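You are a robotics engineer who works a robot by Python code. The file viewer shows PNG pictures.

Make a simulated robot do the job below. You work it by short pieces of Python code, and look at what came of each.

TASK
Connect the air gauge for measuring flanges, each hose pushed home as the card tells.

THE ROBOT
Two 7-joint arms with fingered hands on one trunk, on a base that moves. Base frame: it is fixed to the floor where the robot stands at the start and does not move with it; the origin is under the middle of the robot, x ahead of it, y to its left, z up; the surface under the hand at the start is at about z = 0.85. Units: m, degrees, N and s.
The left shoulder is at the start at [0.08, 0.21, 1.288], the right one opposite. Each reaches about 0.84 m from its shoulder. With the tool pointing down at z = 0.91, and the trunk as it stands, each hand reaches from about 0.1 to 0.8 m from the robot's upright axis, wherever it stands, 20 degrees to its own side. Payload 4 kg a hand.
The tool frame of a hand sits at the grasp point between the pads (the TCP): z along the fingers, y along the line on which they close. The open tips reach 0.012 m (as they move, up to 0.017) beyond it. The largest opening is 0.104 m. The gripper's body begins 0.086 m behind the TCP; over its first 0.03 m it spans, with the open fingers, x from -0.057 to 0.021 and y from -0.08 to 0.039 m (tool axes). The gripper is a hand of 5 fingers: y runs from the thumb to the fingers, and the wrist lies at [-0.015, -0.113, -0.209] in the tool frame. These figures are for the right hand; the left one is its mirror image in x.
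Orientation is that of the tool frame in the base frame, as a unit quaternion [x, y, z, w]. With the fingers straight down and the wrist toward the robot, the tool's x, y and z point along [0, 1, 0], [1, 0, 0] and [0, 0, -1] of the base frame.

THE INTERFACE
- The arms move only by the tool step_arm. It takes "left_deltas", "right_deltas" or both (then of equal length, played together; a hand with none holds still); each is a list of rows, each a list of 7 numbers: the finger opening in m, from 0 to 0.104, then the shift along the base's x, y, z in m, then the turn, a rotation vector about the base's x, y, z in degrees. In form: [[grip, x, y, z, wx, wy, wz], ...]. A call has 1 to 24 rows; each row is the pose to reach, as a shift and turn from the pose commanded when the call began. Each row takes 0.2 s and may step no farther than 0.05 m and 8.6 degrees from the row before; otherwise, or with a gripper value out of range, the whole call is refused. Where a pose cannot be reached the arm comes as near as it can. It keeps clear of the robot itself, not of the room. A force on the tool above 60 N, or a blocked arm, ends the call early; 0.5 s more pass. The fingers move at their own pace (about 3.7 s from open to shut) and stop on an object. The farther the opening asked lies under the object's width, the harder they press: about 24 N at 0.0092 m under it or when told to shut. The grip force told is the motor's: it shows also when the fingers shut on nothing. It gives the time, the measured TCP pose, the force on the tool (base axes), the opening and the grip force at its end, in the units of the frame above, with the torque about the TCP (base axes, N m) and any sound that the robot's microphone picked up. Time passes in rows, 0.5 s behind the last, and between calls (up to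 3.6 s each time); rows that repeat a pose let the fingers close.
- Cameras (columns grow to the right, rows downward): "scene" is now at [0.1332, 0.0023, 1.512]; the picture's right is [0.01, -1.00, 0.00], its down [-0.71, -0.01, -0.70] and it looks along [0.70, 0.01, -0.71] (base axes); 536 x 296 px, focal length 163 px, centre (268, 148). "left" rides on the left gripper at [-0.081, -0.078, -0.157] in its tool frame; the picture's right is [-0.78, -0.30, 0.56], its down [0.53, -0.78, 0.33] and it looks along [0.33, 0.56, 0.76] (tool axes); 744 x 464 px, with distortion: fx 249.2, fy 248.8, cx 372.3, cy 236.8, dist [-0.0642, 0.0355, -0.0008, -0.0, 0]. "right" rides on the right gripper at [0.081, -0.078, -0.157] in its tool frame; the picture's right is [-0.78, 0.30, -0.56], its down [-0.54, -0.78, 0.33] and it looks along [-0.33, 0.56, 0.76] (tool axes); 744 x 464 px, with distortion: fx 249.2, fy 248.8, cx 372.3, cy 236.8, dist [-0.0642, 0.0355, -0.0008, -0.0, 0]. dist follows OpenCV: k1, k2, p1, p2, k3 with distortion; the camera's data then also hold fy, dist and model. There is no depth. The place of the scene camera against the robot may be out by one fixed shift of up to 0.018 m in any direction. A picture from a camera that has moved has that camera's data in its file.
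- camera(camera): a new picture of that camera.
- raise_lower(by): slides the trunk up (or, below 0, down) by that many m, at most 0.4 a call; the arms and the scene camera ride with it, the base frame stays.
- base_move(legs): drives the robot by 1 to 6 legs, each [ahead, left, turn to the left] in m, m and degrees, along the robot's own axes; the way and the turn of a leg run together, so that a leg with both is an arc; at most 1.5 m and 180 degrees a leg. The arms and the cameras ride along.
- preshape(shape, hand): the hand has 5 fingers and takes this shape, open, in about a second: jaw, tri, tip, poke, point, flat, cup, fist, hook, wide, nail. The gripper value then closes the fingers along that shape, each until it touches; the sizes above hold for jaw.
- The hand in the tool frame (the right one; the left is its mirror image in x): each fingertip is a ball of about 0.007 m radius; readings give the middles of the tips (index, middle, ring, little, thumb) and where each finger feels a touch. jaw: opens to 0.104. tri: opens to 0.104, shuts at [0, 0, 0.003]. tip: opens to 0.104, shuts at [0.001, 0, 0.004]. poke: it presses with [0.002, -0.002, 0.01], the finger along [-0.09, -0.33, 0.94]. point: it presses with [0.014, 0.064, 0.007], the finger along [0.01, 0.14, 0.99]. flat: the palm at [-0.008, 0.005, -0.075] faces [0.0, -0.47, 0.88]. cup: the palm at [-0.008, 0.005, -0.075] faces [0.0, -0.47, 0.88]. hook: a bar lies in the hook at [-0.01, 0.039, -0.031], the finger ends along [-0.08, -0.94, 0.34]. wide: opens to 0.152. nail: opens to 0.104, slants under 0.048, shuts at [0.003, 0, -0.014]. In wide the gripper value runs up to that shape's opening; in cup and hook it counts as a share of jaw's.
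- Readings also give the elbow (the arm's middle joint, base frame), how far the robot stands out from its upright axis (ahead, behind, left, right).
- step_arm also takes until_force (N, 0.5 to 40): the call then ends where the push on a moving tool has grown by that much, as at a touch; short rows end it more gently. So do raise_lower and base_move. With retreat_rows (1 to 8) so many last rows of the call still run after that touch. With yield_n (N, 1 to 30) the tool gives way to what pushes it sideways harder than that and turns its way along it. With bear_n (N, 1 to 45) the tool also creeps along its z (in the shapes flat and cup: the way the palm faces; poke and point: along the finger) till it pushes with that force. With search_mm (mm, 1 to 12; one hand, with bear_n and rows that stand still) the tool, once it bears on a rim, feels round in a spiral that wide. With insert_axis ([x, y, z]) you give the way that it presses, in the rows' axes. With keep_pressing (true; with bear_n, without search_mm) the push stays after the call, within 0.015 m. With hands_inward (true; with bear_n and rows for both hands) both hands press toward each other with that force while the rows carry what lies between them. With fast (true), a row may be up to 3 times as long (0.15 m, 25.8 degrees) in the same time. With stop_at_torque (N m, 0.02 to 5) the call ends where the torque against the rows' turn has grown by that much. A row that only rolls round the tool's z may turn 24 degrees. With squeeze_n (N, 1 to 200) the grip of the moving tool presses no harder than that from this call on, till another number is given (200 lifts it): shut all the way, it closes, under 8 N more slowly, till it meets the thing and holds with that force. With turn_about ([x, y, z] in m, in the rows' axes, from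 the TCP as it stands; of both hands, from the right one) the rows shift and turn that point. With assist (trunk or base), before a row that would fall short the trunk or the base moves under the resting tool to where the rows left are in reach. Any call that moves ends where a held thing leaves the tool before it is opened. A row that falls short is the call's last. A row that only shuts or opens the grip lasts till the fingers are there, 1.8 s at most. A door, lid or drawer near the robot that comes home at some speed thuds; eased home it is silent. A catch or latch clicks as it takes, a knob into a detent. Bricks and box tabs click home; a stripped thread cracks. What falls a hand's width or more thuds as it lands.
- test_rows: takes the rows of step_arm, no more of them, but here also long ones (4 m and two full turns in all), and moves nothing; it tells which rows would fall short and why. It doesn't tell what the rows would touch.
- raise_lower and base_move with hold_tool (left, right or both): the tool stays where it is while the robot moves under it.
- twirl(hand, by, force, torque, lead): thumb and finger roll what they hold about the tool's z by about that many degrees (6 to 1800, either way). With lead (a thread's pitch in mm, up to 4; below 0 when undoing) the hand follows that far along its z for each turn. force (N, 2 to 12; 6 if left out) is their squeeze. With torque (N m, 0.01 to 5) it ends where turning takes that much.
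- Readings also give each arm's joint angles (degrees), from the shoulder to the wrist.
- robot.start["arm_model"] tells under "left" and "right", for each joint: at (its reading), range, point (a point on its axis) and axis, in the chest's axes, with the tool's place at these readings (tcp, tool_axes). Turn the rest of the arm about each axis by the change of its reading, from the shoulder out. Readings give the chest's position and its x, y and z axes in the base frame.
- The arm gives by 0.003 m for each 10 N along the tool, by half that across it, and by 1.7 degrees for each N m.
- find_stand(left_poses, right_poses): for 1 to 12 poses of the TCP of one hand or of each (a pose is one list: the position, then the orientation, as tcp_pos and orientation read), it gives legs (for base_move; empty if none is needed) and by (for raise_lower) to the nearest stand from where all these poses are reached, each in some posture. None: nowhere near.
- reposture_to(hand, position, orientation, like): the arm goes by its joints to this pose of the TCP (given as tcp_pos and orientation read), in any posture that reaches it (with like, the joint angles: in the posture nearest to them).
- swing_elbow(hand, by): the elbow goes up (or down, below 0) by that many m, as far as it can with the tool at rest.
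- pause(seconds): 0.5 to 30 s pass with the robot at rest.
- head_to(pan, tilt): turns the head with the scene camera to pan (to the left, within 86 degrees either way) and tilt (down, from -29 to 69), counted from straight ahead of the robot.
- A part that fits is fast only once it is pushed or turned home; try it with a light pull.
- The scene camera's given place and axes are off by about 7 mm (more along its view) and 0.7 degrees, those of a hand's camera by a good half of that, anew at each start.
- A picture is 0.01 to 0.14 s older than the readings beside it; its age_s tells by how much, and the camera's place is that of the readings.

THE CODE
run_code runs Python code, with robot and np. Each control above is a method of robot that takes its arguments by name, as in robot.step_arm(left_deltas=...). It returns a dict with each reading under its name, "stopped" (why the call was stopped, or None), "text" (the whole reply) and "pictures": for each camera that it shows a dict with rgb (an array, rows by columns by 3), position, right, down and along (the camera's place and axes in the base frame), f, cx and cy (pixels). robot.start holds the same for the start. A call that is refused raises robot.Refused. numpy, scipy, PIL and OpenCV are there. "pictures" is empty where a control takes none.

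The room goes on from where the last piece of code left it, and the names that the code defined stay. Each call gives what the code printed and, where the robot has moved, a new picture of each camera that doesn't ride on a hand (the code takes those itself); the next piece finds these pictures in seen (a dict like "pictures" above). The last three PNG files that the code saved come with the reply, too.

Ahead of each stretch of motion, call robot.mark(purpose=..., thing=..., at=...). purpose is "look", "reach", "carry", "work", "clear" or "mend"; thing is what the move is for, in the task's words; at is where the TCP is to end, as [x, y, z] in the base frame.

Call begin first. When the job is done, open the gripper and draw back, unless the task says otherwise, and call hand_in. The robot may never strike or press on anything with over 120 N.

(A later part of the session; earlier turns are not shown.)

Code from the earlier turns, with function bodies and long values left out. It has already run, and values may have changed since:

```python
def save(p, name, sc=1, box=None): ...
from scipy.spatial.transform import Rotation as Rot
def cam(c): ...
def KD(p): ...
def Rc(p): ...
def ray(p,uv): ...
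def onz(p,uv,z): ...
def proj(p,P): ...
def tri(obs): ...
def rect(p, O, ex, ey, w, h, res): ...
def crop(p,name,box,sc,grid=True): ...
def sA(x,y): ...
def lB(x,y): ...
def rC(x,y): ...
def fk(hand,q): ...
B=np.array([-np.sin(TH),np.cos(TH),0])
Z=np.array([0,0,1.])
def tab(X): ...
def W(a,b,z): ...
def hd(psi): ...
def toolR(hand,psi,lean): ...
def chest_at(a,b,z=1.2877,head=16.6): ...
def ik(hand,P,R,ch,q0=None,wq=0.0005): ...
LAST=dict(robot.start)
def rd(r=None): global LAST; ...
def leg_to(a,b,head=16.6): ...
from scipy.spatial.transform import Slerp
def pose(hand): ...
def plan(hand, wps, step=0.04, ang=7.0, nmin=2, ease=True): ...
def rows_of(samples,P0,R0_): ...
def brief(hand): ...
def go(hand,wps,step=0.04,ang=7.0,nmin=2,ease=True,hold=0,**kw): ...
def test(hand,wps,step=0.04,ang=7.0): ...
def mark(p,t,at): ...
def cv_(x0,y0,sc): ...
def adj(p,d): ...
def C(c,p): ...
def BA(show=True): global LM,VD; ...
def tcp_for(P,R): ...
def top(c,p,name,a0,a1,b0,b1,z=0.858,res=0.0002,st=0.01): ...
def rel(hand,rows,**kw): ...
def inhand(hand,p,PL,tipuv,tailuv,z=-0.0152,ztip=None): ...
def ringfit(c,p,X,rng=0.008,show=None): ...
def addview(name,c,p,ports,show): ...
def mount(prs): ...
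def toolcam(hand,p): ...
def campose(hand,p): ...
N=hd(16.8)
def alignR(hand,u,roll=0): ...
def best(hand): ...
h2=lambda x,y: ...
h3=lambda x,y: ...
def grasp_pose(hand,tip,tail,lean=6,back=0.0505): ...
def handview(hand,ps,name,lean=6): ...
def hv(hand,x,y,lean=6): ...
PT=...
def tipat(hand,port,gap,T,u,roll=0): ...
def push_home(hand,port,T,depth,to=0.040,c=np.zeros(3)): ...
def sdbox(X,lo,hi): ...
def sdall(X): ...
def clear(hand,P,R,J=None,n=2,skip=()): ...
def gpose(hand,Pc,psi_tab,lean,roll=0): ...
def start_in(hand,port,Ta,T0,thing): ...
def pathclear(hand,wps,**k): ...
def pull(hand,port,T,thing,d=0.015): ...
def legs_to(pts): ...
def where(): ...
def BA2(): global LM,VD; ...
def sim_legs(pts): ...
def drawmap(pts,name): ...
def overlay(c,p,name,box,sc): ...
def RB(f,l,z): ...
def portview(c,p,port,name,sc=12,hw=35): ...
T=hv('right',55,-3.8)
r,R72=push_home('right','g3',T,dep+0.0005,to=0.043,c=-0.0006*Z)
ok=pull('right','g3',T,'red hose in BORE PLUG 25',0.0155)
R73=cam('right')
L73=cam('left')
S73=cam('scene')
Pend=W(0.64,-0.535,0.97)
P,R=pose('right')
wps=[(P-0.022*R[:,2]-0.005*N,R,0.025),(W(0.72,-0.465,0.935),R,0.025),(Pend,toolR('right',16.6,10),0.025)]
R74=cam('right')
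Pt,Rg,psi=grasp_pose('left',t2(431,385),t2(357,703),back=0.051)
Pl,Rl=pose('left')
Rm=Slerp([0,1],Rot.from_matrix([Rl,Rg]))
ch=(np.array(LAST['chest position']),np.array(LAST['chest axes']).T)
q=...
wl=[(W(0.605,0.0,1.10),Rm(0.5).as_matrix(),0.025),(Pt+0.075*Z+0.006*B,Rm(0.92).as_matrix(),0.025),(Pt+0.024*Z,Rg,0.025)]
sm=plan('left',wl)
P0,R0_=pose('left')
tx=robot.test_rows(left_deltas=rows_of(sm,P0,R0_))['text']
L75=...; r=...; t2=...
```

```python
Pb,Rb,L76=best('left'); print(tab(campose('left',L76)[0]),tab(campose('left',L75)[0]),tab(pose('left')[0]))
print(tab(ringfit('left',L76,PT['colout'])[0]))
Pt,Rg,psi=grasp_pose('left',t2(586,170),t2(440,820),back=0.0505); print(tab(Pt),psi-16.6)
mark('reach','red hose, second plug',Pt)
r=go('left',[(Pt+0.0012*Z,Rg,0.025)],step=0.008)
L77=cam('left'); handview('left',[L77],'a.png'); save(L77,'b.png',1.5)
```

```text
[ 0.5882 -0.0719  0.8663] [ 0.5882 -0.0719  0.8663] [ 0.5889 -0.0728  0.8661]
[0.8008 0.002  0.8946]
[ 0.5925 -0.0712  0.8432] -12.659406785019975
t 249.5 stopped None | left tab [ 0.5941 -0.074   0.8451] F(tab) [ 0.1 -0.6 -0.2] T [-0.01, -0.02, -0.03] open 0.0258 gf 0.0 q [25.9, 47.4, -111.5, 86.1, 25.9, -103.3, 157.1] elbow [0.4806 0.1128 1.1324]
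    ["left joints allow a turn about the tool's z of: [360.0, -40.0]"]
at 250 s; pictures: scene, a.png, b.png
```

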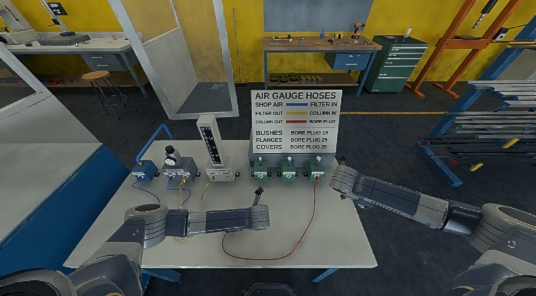

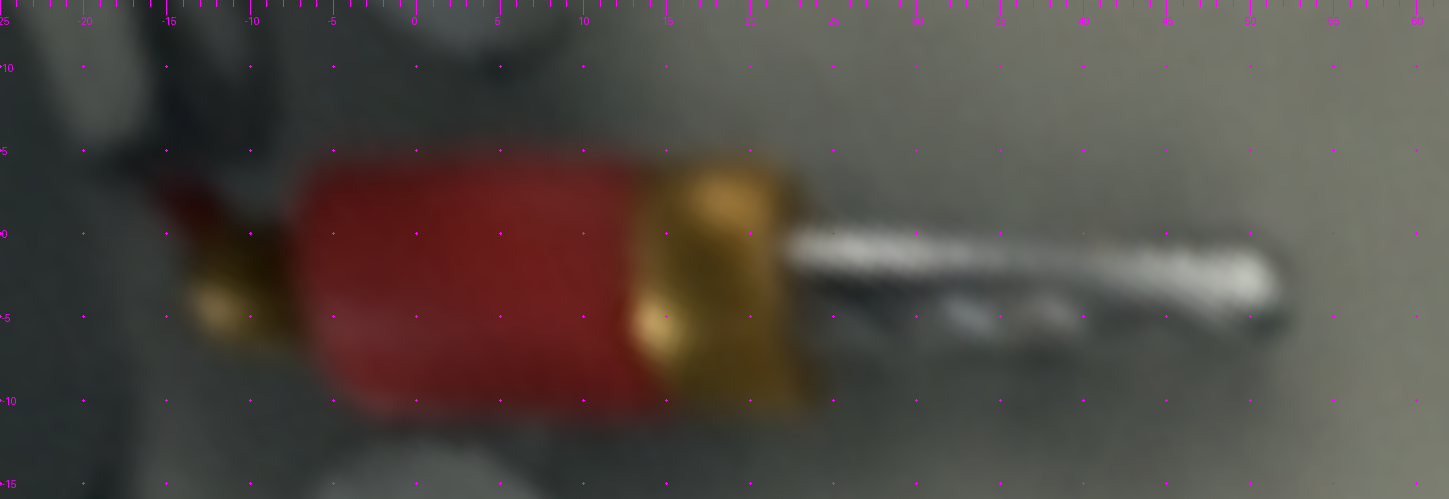

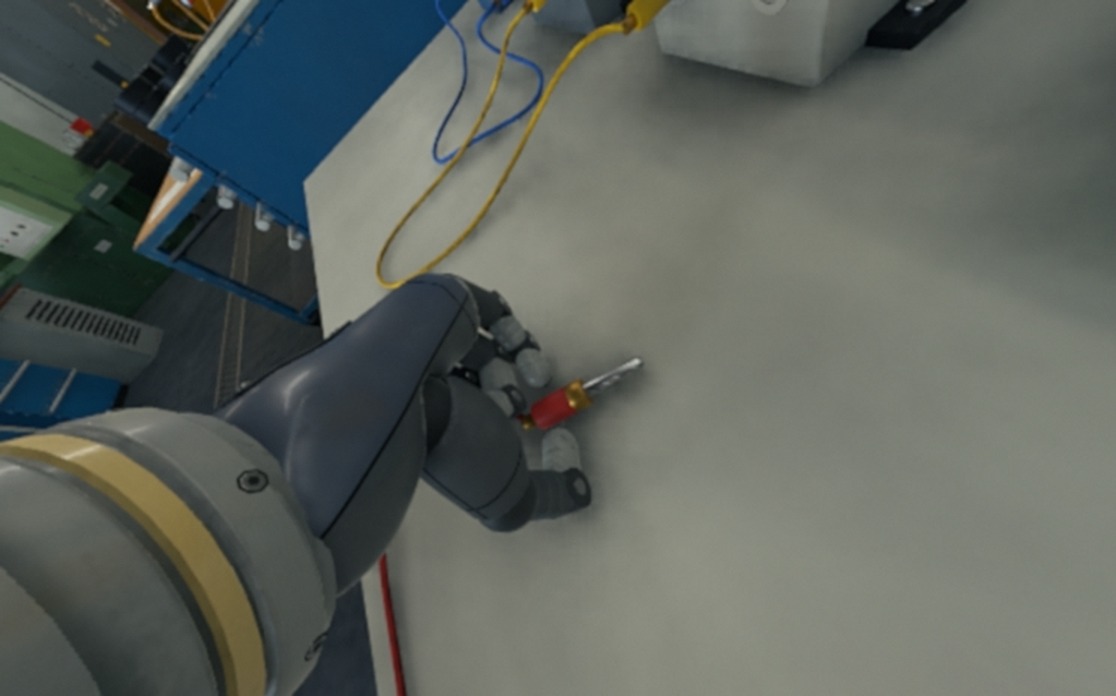

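```python
P,R=pose('left'); c=-0.0023*hd(psi)-0.001*R[:,1]
r=rel('left',[(0.025,c-0.001*Z)]+[(0.025,c-0.002*Z)]*2+[(0.0,c-0.002*Z)]*2,bear_n=3,squeeze_n=8)
P,R=pose('left'); ft=np.array(r['left_fingertips']); print([tab(P+R@ft[i]) for i in (0,4)], ft[[0,4]])
L78=cam('left'); handview('left',[L77,L78],'a.png')
```

```text
t 252.0 stopped None | left tab [ 0.5927 -0.073   0.8421] F(tab) [ 0.4 -0.1  3.9] T [0.02, -0.05, -0.04] open 0.0088 gf 8.0 q [25.9, 46.9, -111.7, 85.7, 25.4, -103.1, 157.2] elbow [0.4797 0.1107 1.1328]
    ['left_mean force: [0.02, -0.08, 3.26]', 'left_touch: [[-0.0045, 0.0073, -0.0126], -, -, -, [-0.0022, -0.0089, -0.0136]]', 'right_mean force: [0.02, -0.05, -0.05]', "left joints allow a turn about the tool's z of: [360.0, -40.0]"]
[array([ 0.5968, -0.0633,  0.8565]), array([ 0.5915, -0.0862,  0.8579])] [[-0.0035  0.0103 -0.0141]
 [-0.0034 -0.0132 -0.0155]]
at 252 s; pictures: scene, a.png
```

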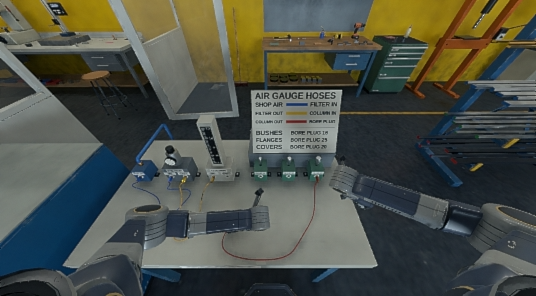

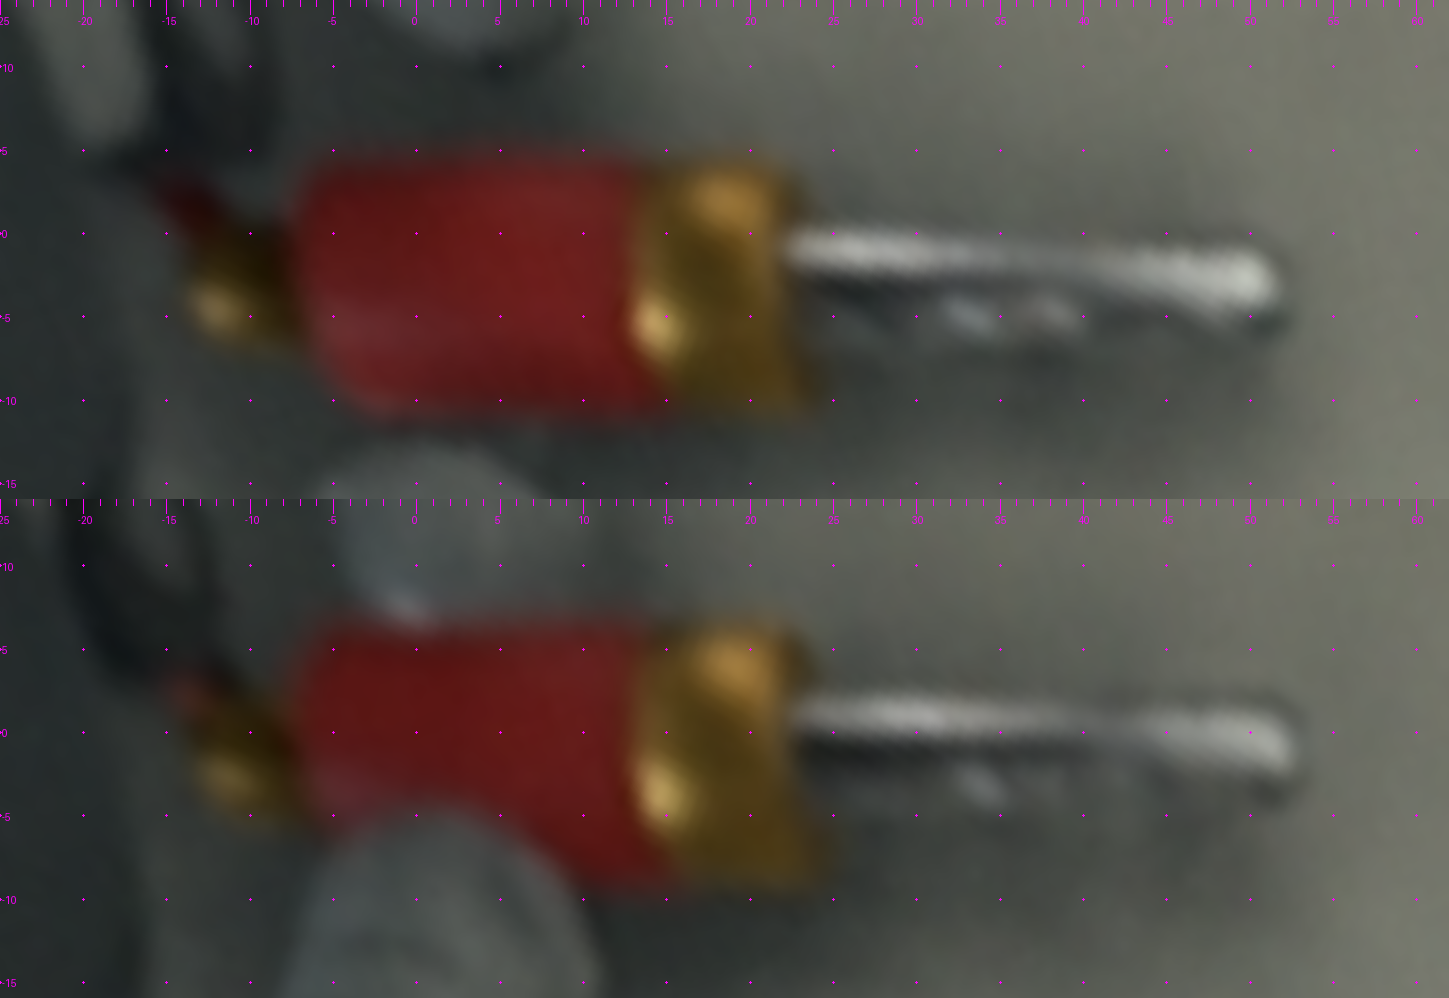

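```python
PT['colout']=W(0.8005,0.0017,0.895)
T=hv('left',53,-1.1); U=T-hv('left',-13,-1.7)
Pe,Re=tipat('left','colout',0.05,T,U,0)
print(clear('left',*tipat('left','colout',-0.035,T,U,0),n=3))
mark('carry','red hose plug to COLUMN OUT',Pe)
r=rel('left',[(0.0,Z*h) for h in (0.003,0.009,0.017,0.025)])
P,R=pose('left')
wps=[((P+Pe)/2+0.006*Z+0.012*B,Slerp([0,1],Rot.from_matrix([R,Re]))(0.4).as_matrix(),0.0),(Pe,Re,0.0)]
sm=plan('left',wps,0.025); tx=robot.test_rows(left_deltas=rows_of(sm,P,R))['text']; print(tx)
if r['left_opening']>0.006 and tx.startswith('every row'):
    r=go('left',wps,step=0.025)
Pb,Rb,L79=best('left'); handview('left',[L78,L79],'a.png'); portview('left',L79,'colout','b.png'); save(L79,'c.png',1.5)
print(tab(Pb+Rb@T-PT['colout']), tab(Rb@U/np.linalg.norm(U)))
```

```text
[(0.001, 'colbase', 'palm'), (0.018, 'column', 'palm'), (0.065, 'table', 'ipip')]
t 253.4 stopped None | left tab [ 0.593  -0.0735  0.8664] F(tab) [-0.6  0.4  0.8] T [-0.01, -0.01, -0.01] open 0.0083 gf 7.9 q [26.7, 48.4, -109.8, 89.9, 26.3, -106.8, 156.3] elbow [0.4775 0.113  1.1385]
    ['left_touch: [[-0.0032, 0.0054, -0.0146], -, -, -, [-0.003, -0.0077, -0.0155]]', "left joints allow a turn about the tool's z of: [360.0, -30.0]"]
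every row is in reach
left fingertips at the last pose, as now bent (base frame): [[0.667, 0.214, 0.894], [0.655, 0.198, 0.937], [0.639, 0.191, 0.943], [0.628, 0.187, 0.947], [0.674, 0.192, 0.895]]
t 255.1 stopped None | left tab [0.7001 0.003  0.8815] F(tab) [ 0.4  0.1 -0.6] T [0.02, -0.01, -0.01] open 0.0083 gf 7.4 q [28.6, 56.4, -99.7, 73.2, 33.0, -99.7, 146.2] elbow [0.4964 0.1309 1.1669]
    ['left_touch: [[-0.0035, 0.0059, -0.015], -, -, -, [-0.0034, -0.0083, -0.0151]]', "left joints allow a turn about the tool's z of: [360.0, -60.0]"]
[-0.0505 -0.0001  0.0013] [ 1.     -0.0018  0.0032]
at 255 s; pictures: scene, a.png, b.png, c.png
```

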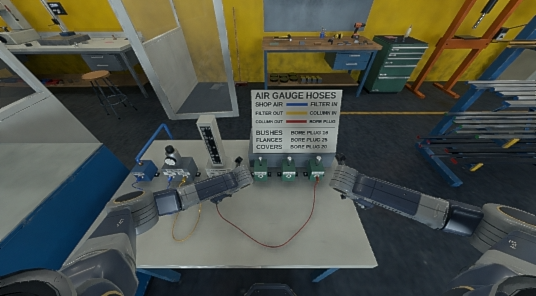

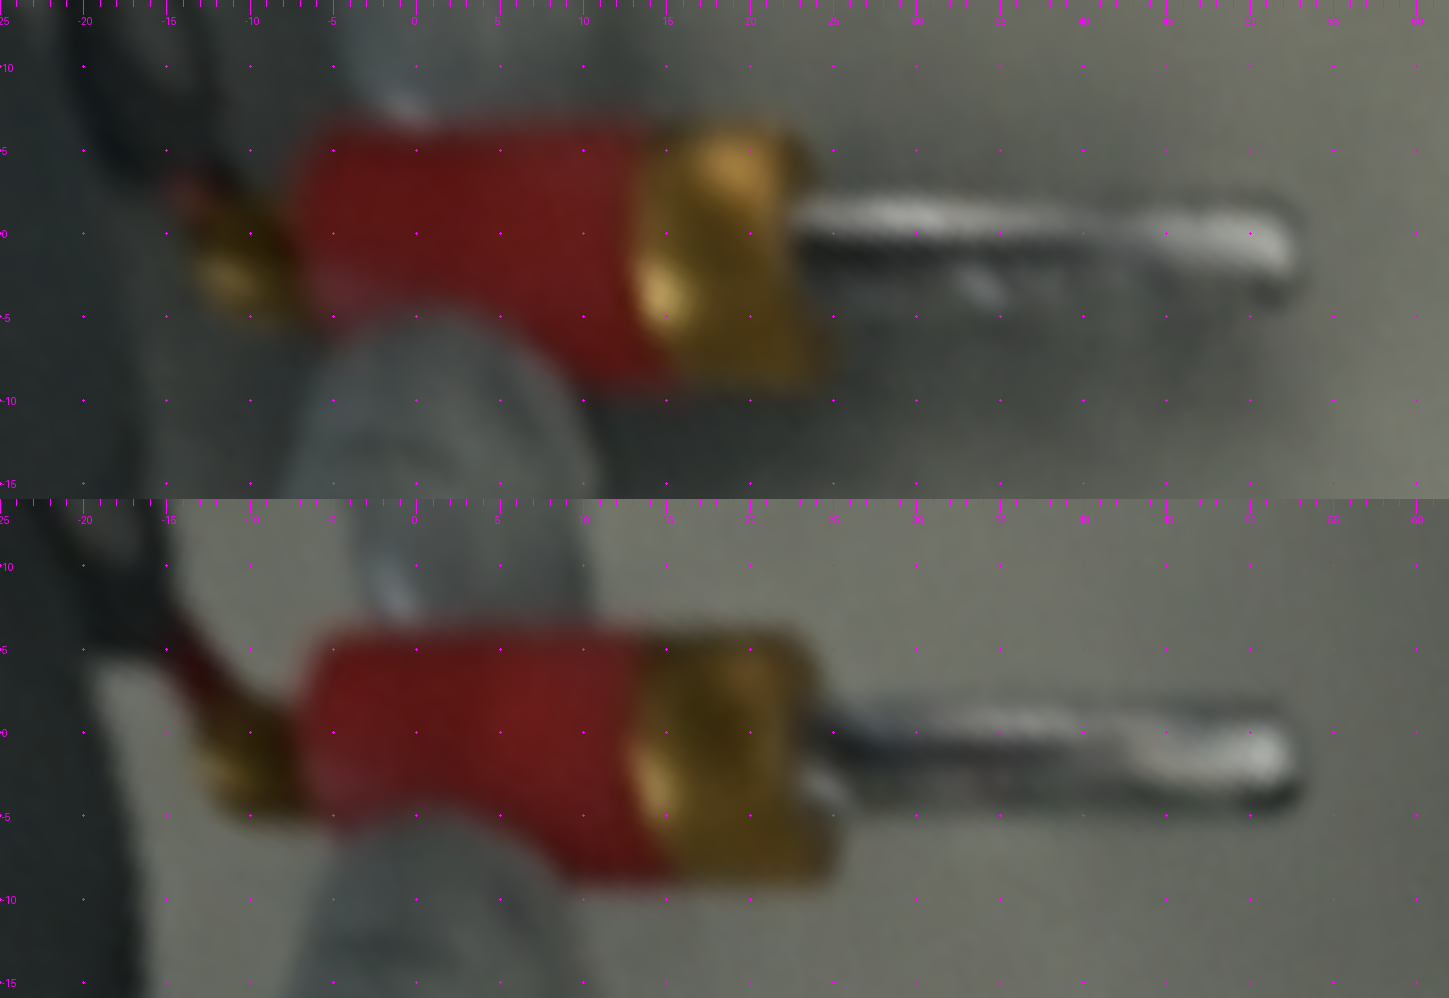

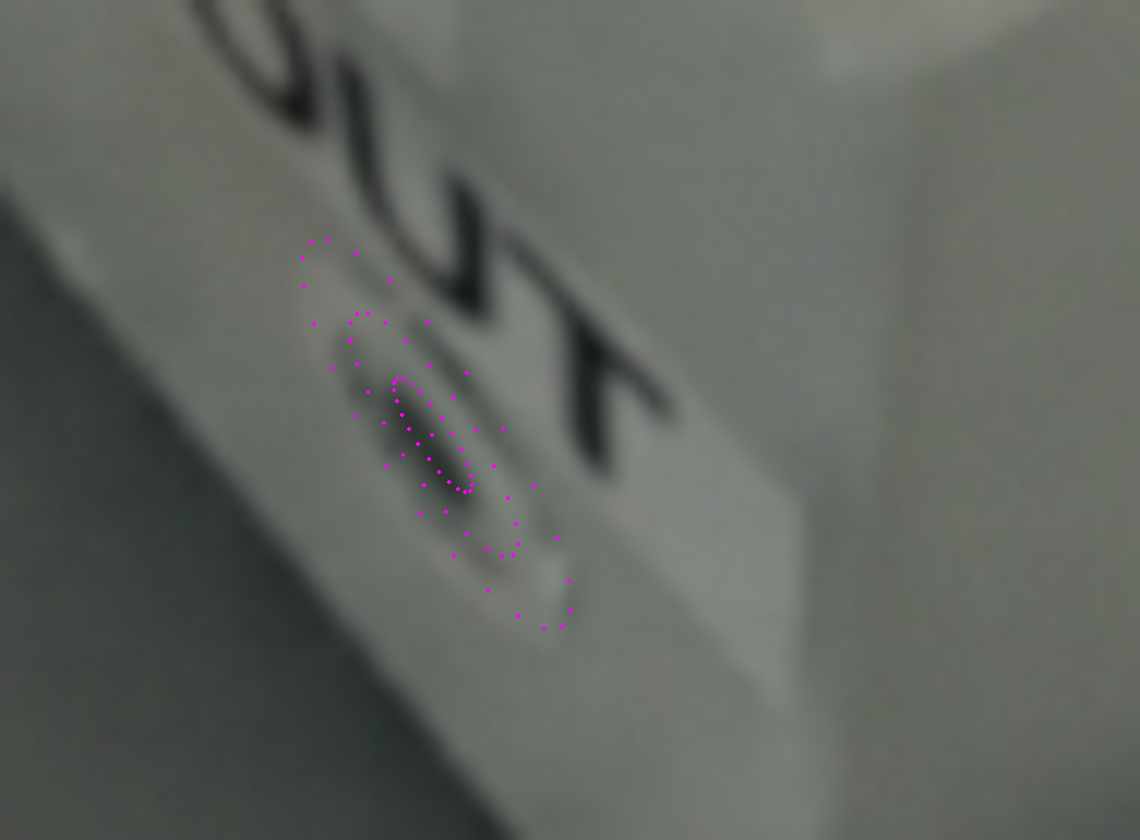

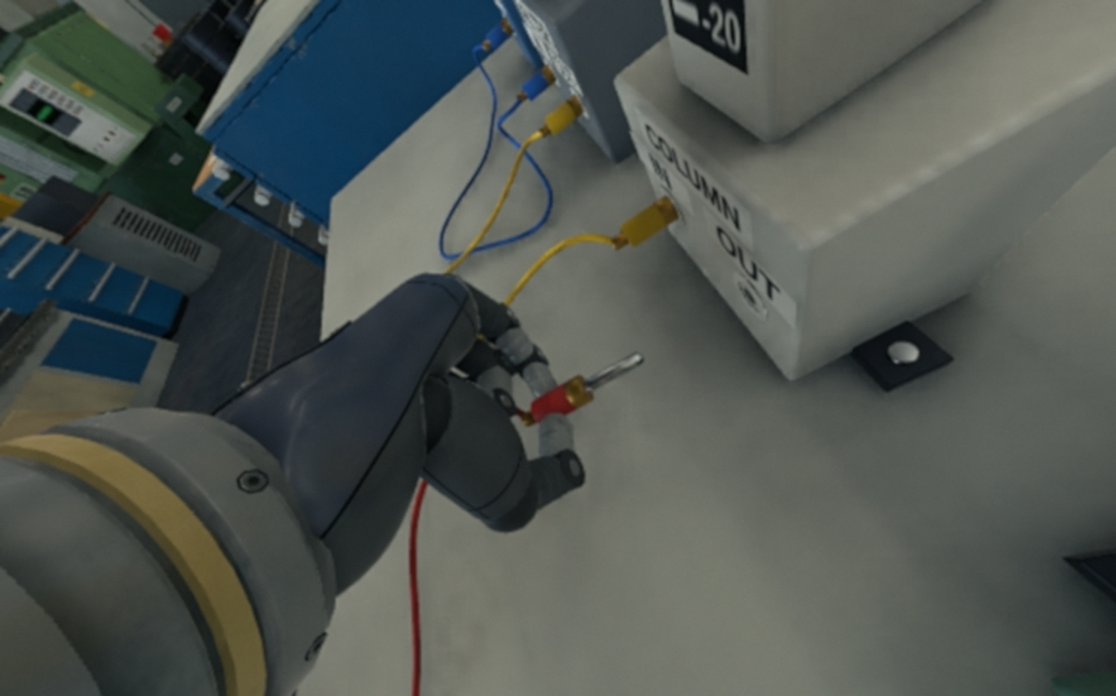

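```python
PT['colout']=W(0.7999,0.0014,0.895)
T=hv('left',53,-1.3); U=T-hv('left',-13,-1.7)
Pe,Re=tipat('left','colout',0.008,T,U,0)
mark('carry','red hose plug to COLUMN OUT',Pe)
r=go('left',[(Pe,Re,0.0)],step=0.015)
Pb,Rb,L80=best('left'); handview('left',[L79,L80],'a.png'); save(L80,'b.png',1.5)
print(tab(Pb+Rb@T-PT['colout']), tab(Rb@U/np.linalg.norm(U)))
```

```text
t 256.6 stopped None | left tab [0.7397 0.0032 0.8773] F(tab) [0.2 0.7 0.9] T [0.02, 0.0, 0.01] open 0.0083 gf 7.4 q [22.0, 58.6, -96.3, 61.4, 35.5, -95.3, 141.8] elbow [0.5141 0.1064 1.1741]
    ['left_touch: [[-0.0032, 0.0052, -0.0143], -, -, -, [-0.0024, -0.0083, -0.0155]]', "left joints allow a turn about the tool's z of: [360.0, -60.0]"]
[-0.0091  0.0014 -0.0032] [ 1.      0.0058 -0.0046]
at 257 s; pictures: scene, a.png, b.png
```

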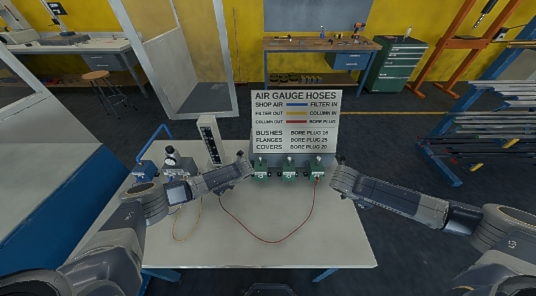

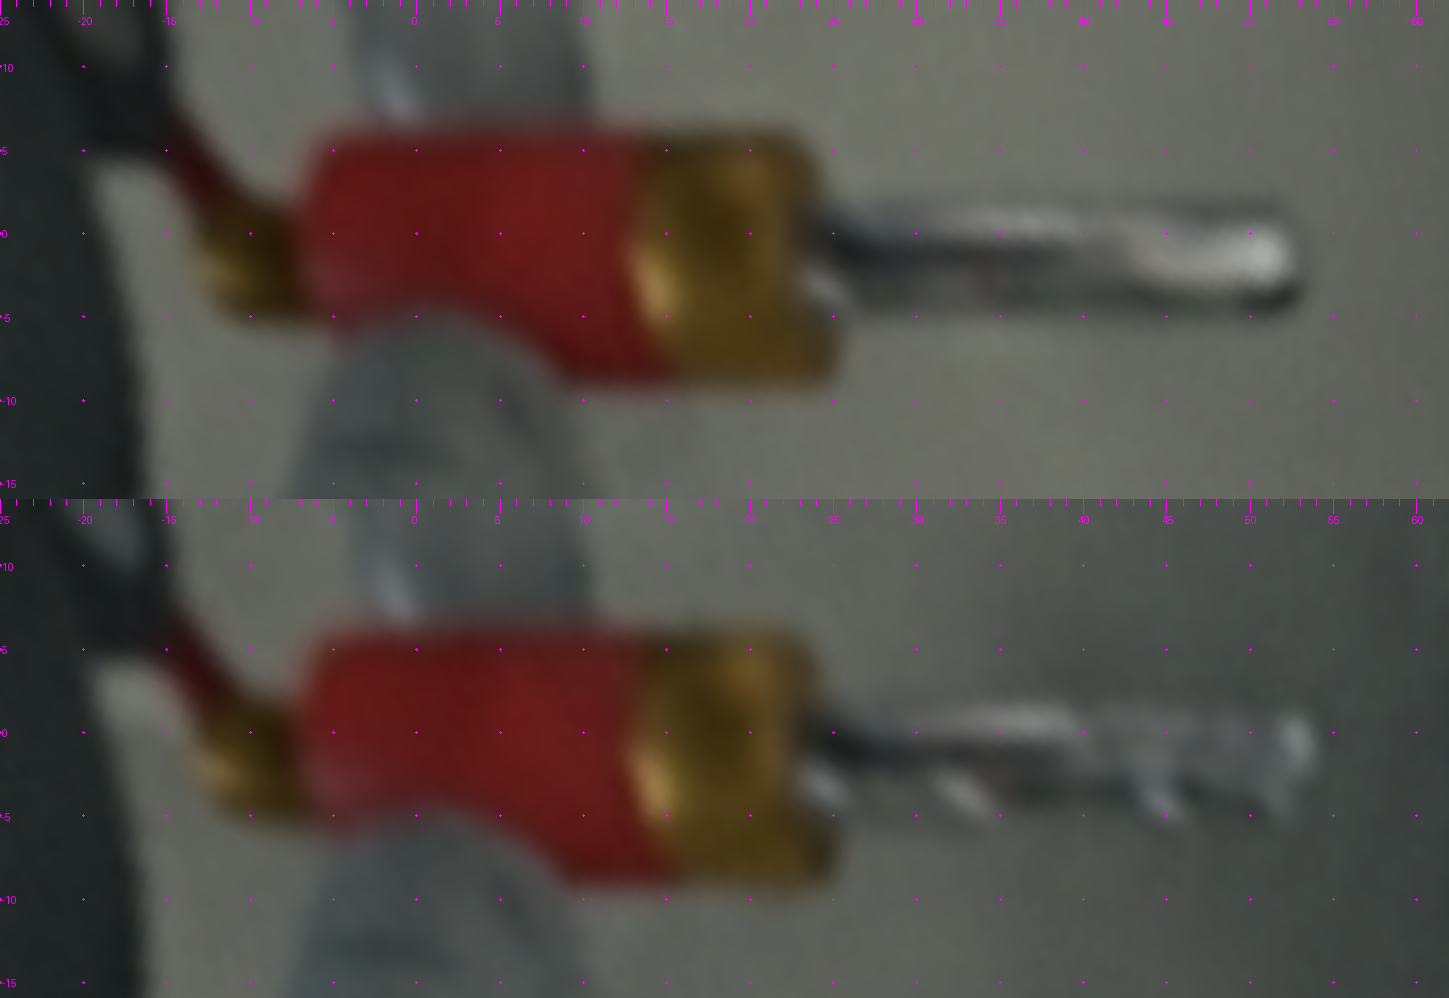

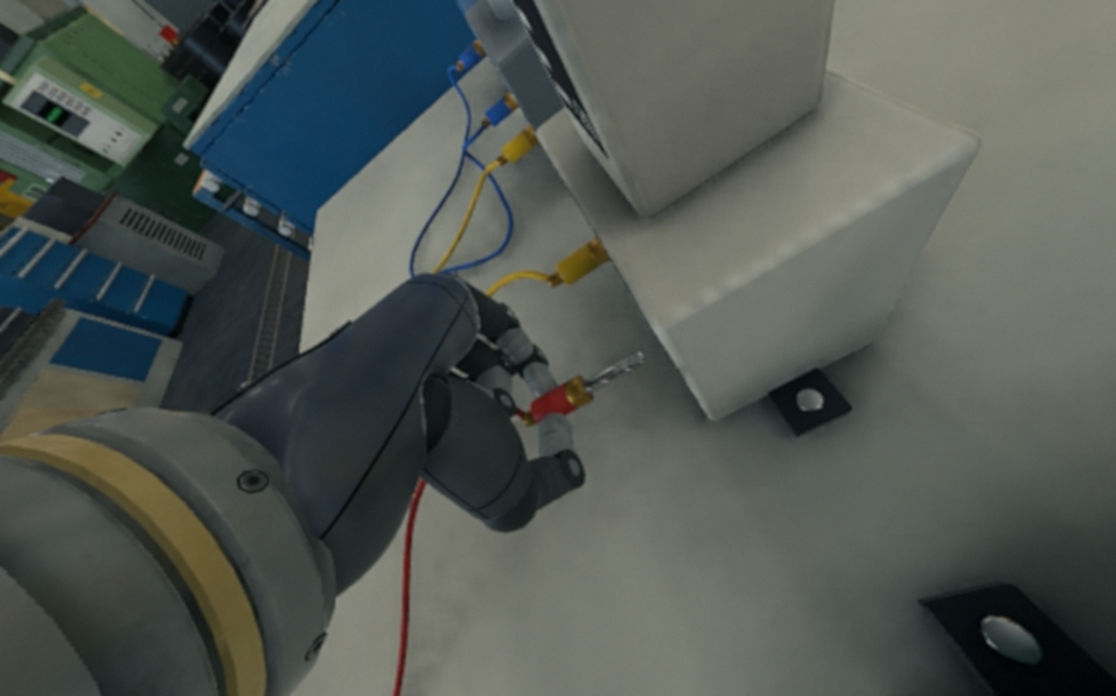

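```python
Tb=T+np.array([0,0,-0.0006])
dep,L81=start_in('left','colout',Tb,Tb,'red hose into COLUMN OUT')
handview('left',[L80,L81],'a.png'); save(L81,'b.png',1.5)
```

```text
t 258.4 stopped None | left tab [0.7573 0.0015 0.8804] F(tab) [-0.7 -0.2  0.3] T [-0.01, 0.02, 0.04] open 0.0083 gf 8.3 q [19.0, 59.7, -94.2, 56.2, 36.2, -93.9, 139.4] elbow [0.5258 0.0984 1.1796]
    ['left_touch: [[-0.0031, 0.0063, -0.0139], -, -, -, [-0.0025, -0.0086, -0.0152]]', "left joints allow a turn about the tool's z of: [230.0, -60.0]"]
tip-port [ 0.0094 -0.0002  0.0015]
at 258 s; pictures: scene, a.png, b.png
```

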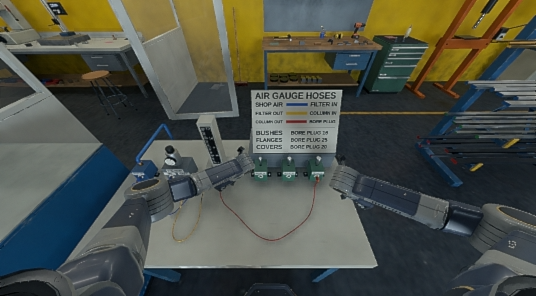

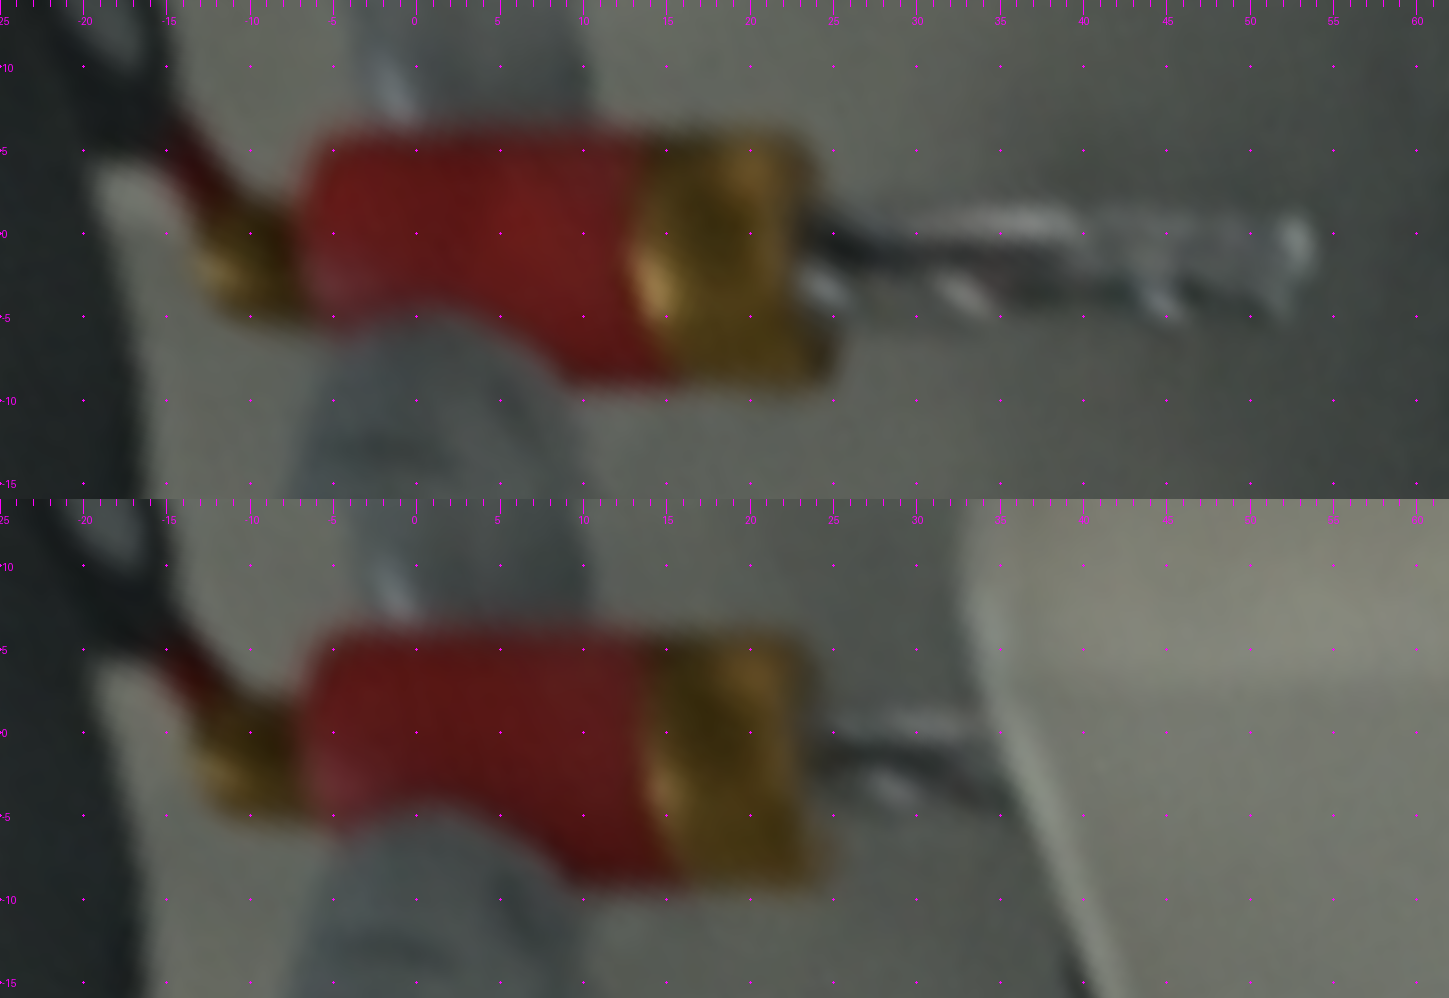

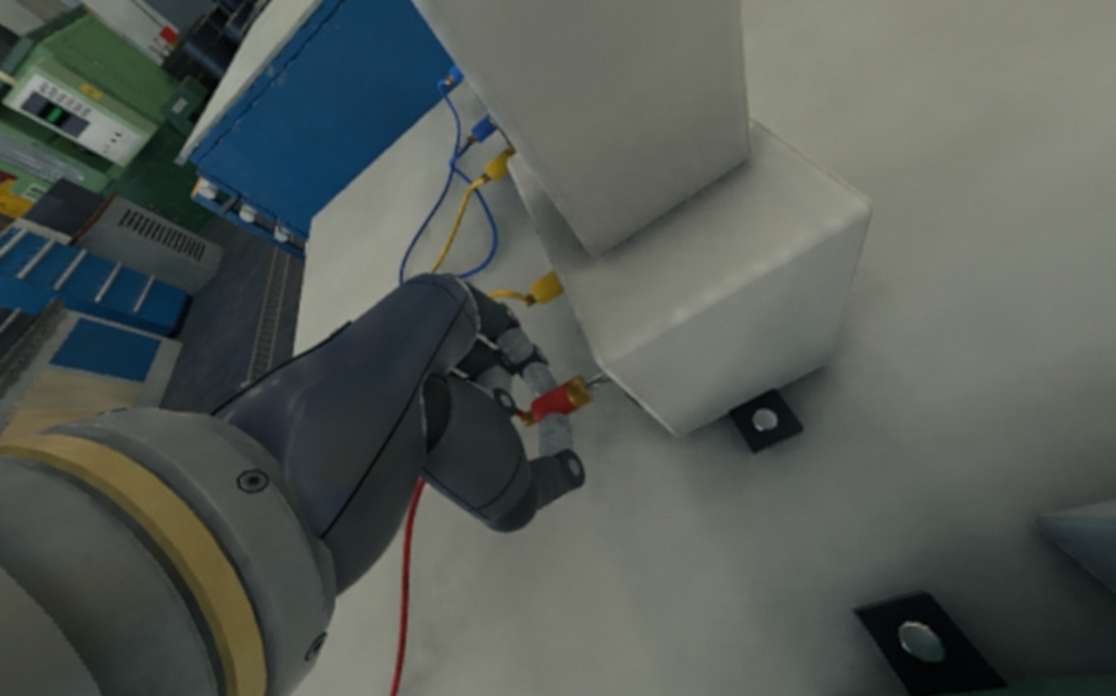

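```python
r,L82=push_home('left','colout',T,dep+0.0008,to=0.043,c=-0.0004*Z)
handview('left',[L81,L82],'a.png'); save(L82,'b.png',1.5)
```

```text
t 261.1 stopped None | left tab [0.7819 0.0018 0.8784] F(tab) [-20.6   0.3   1.5] T [0.07, -0.27, 0.12] open 0.0067 gf 23.8 q [13.3, 60.9, -91.2, 45.6, 37.4, -90.2, 135.1] elbow [0.5331 0.0755 1.1861]
    ['left_touch: [[-0.0036, 0.0066, -0.0143], -, -, -, [0.0005, -0.0078, -0.0153]]', "left joints allow a turn about the tool's z of: [200.0, -30.0]", 'heard: snap']
tip-port [ 0.0339 -0.0003 -0.0013] torque tab [-0.0101 -0.2787  0.12  ]
at 261 s; pictures: scene, a.png, b.png
```

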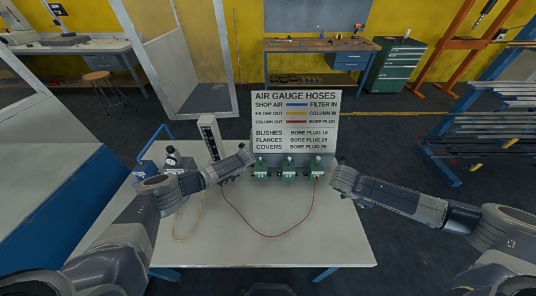

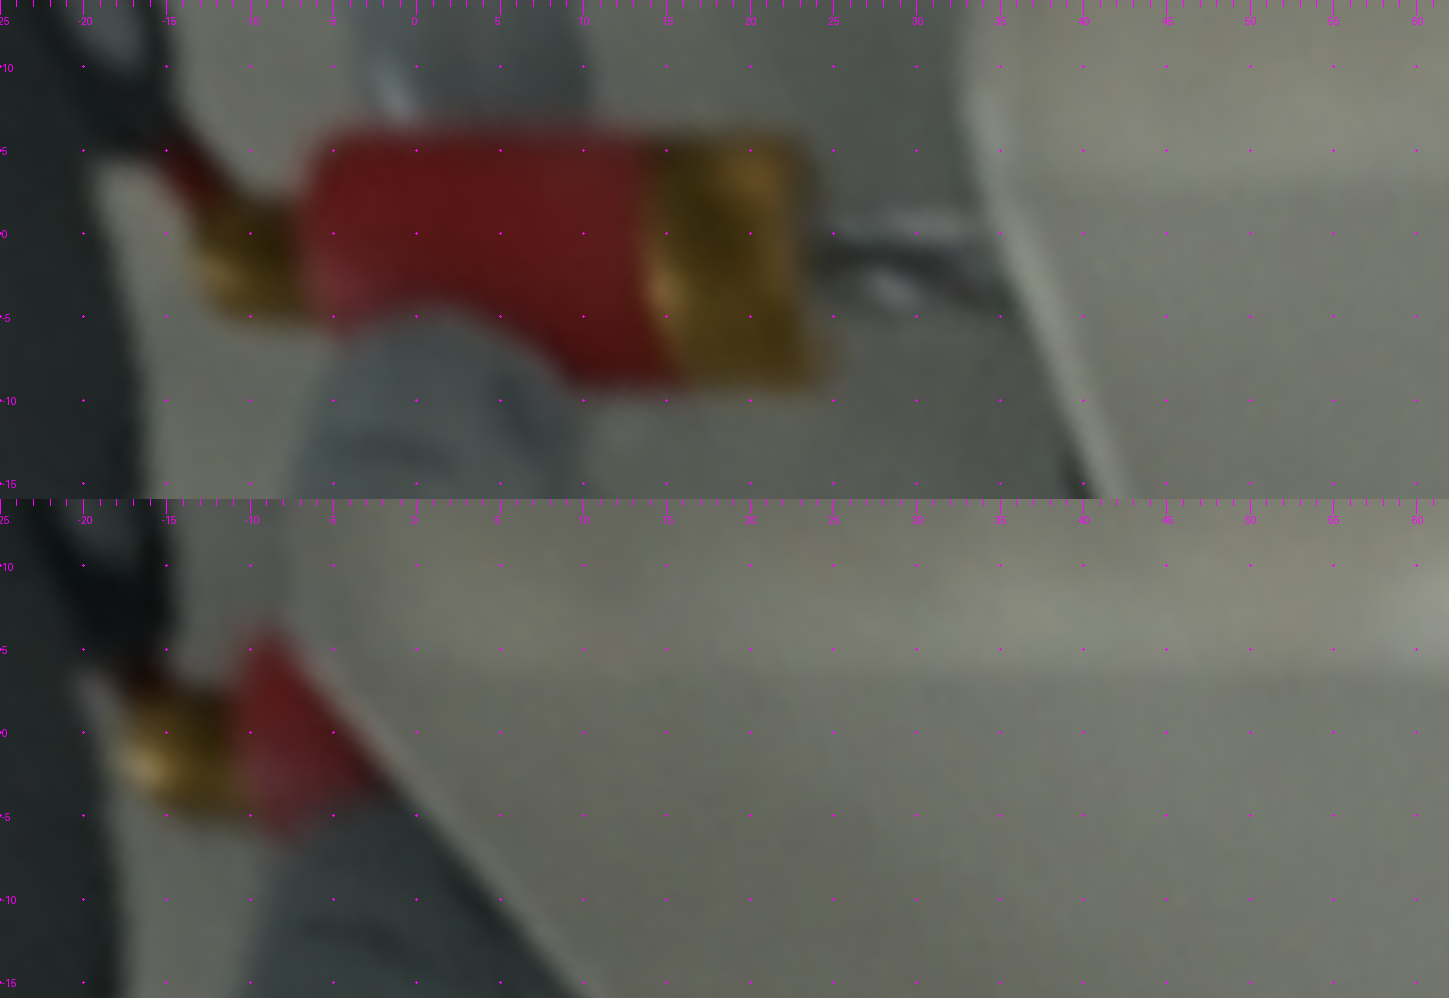

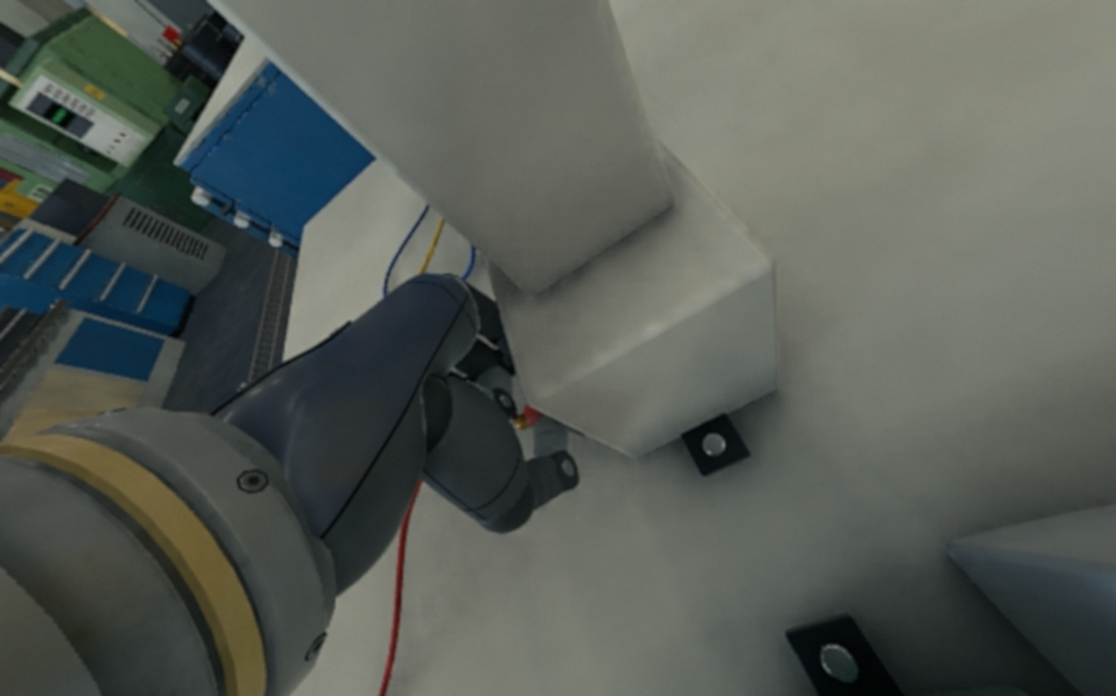

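```python
ok=pull('left','colout',T,'red hose in COLUMN OUT',0.016); print(ok)
if ok:
    Pend=W(0.635,0.03,0.99); Rend=toolR('left',16.6-12,18)
    mark('clear','red hose in COLUMN OUT',Pend)
    r=rel('left',[(0.010,0.0035*N),(0.025,0.0035*N)])
    P,R=pose('left')
    wps=[(P-0.022*R[:,2]-0.005*N,R,0.025),(W(0.72,0.005,0.94),R,0.025),(Pend,Rend,0.04)]
    pathclear('left',wps,step=0.03)
    sm=plan('left',wps,0.03); tx=robot.test_rows(left_deltas=rows_of(sm,P,R))['text']; print(tx)
    if r['left_opening']>0.02 and tx.startswith('every row'):
        r=go('left',wps,step=0.03)
L83=cam('left'); save(L83,'a.png',2); R83=cam('right'); save(R83,'b.png',1.5); S83=cam('scene'); save(S83,'c.png',2.5)
```

```text
t 262.3 stopped None | left tab [0.7793 0.0005 0.8806] F(tab) [ 8.3  0.  -1.9] T [-0.05, 0.08, -0.01] open 0.0065 gf 24.0 q [15.9, 61.0, -93.2, 50.5, 37.4, -91.3, 137.1] elbow [0.5314 0.0868 1.1856]
    ['left_touch: [[-0.0034, 0.0052, -0.014], -, -, -, [-0.0032, -0.008, -0.0152]]', "left joints allow a turn about the tool's z of: [210.0, -50.0]"]
tip-port [ 0.0305 -0.0009  0.0002]
True
t 263.8 stopped None | left tab [0.7789 0.0023 0.8814] F(tab) [-0.3  0.4 -0.8] T [0.0, -0.04, 0.01] open 0.0258 gf 0.0 q [15.6, 61.1, -93.0, 49.8, 37.6, -91.2, 136.8] elbow [0.5317 0.0802 1.1849]
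    ["left joints allow a turn about the tool's z of: [210.0, -40.0]"]
clearance [0.011, 0.023, 0.05, 0.074, 0.093, 0.121, 0.148, 0.163] (0.011, 'colbase', 'palm')
every row is in reach
left fingertips at the last pose, as now bent (base frame): [[0.597, 0.231, 1.003], [0.578, 0.205, 1.031], [0.56, 0.201, 1.036], [0.548, 0.198, 1.037], [0.6, 0.19, 1.004]]
t 265.9 stopped None | left tab [0.6346 0.0299 0.9906] F(tab) [ 0.2  0.5 -0.2] T [-0.02, -0.03, -0.02] open 0.0399 gf 0.0 q [51.0, 64.9, -110.1, 113.5, 25.3, -106.7, 150.4] elbow [0.4426 0.2202 1.2094]
    ["left joints allow a turn about the tool's z of: [120.0, -30.0]"]
at 266 s; pictures: scene, a.png, b.png, c.png
```

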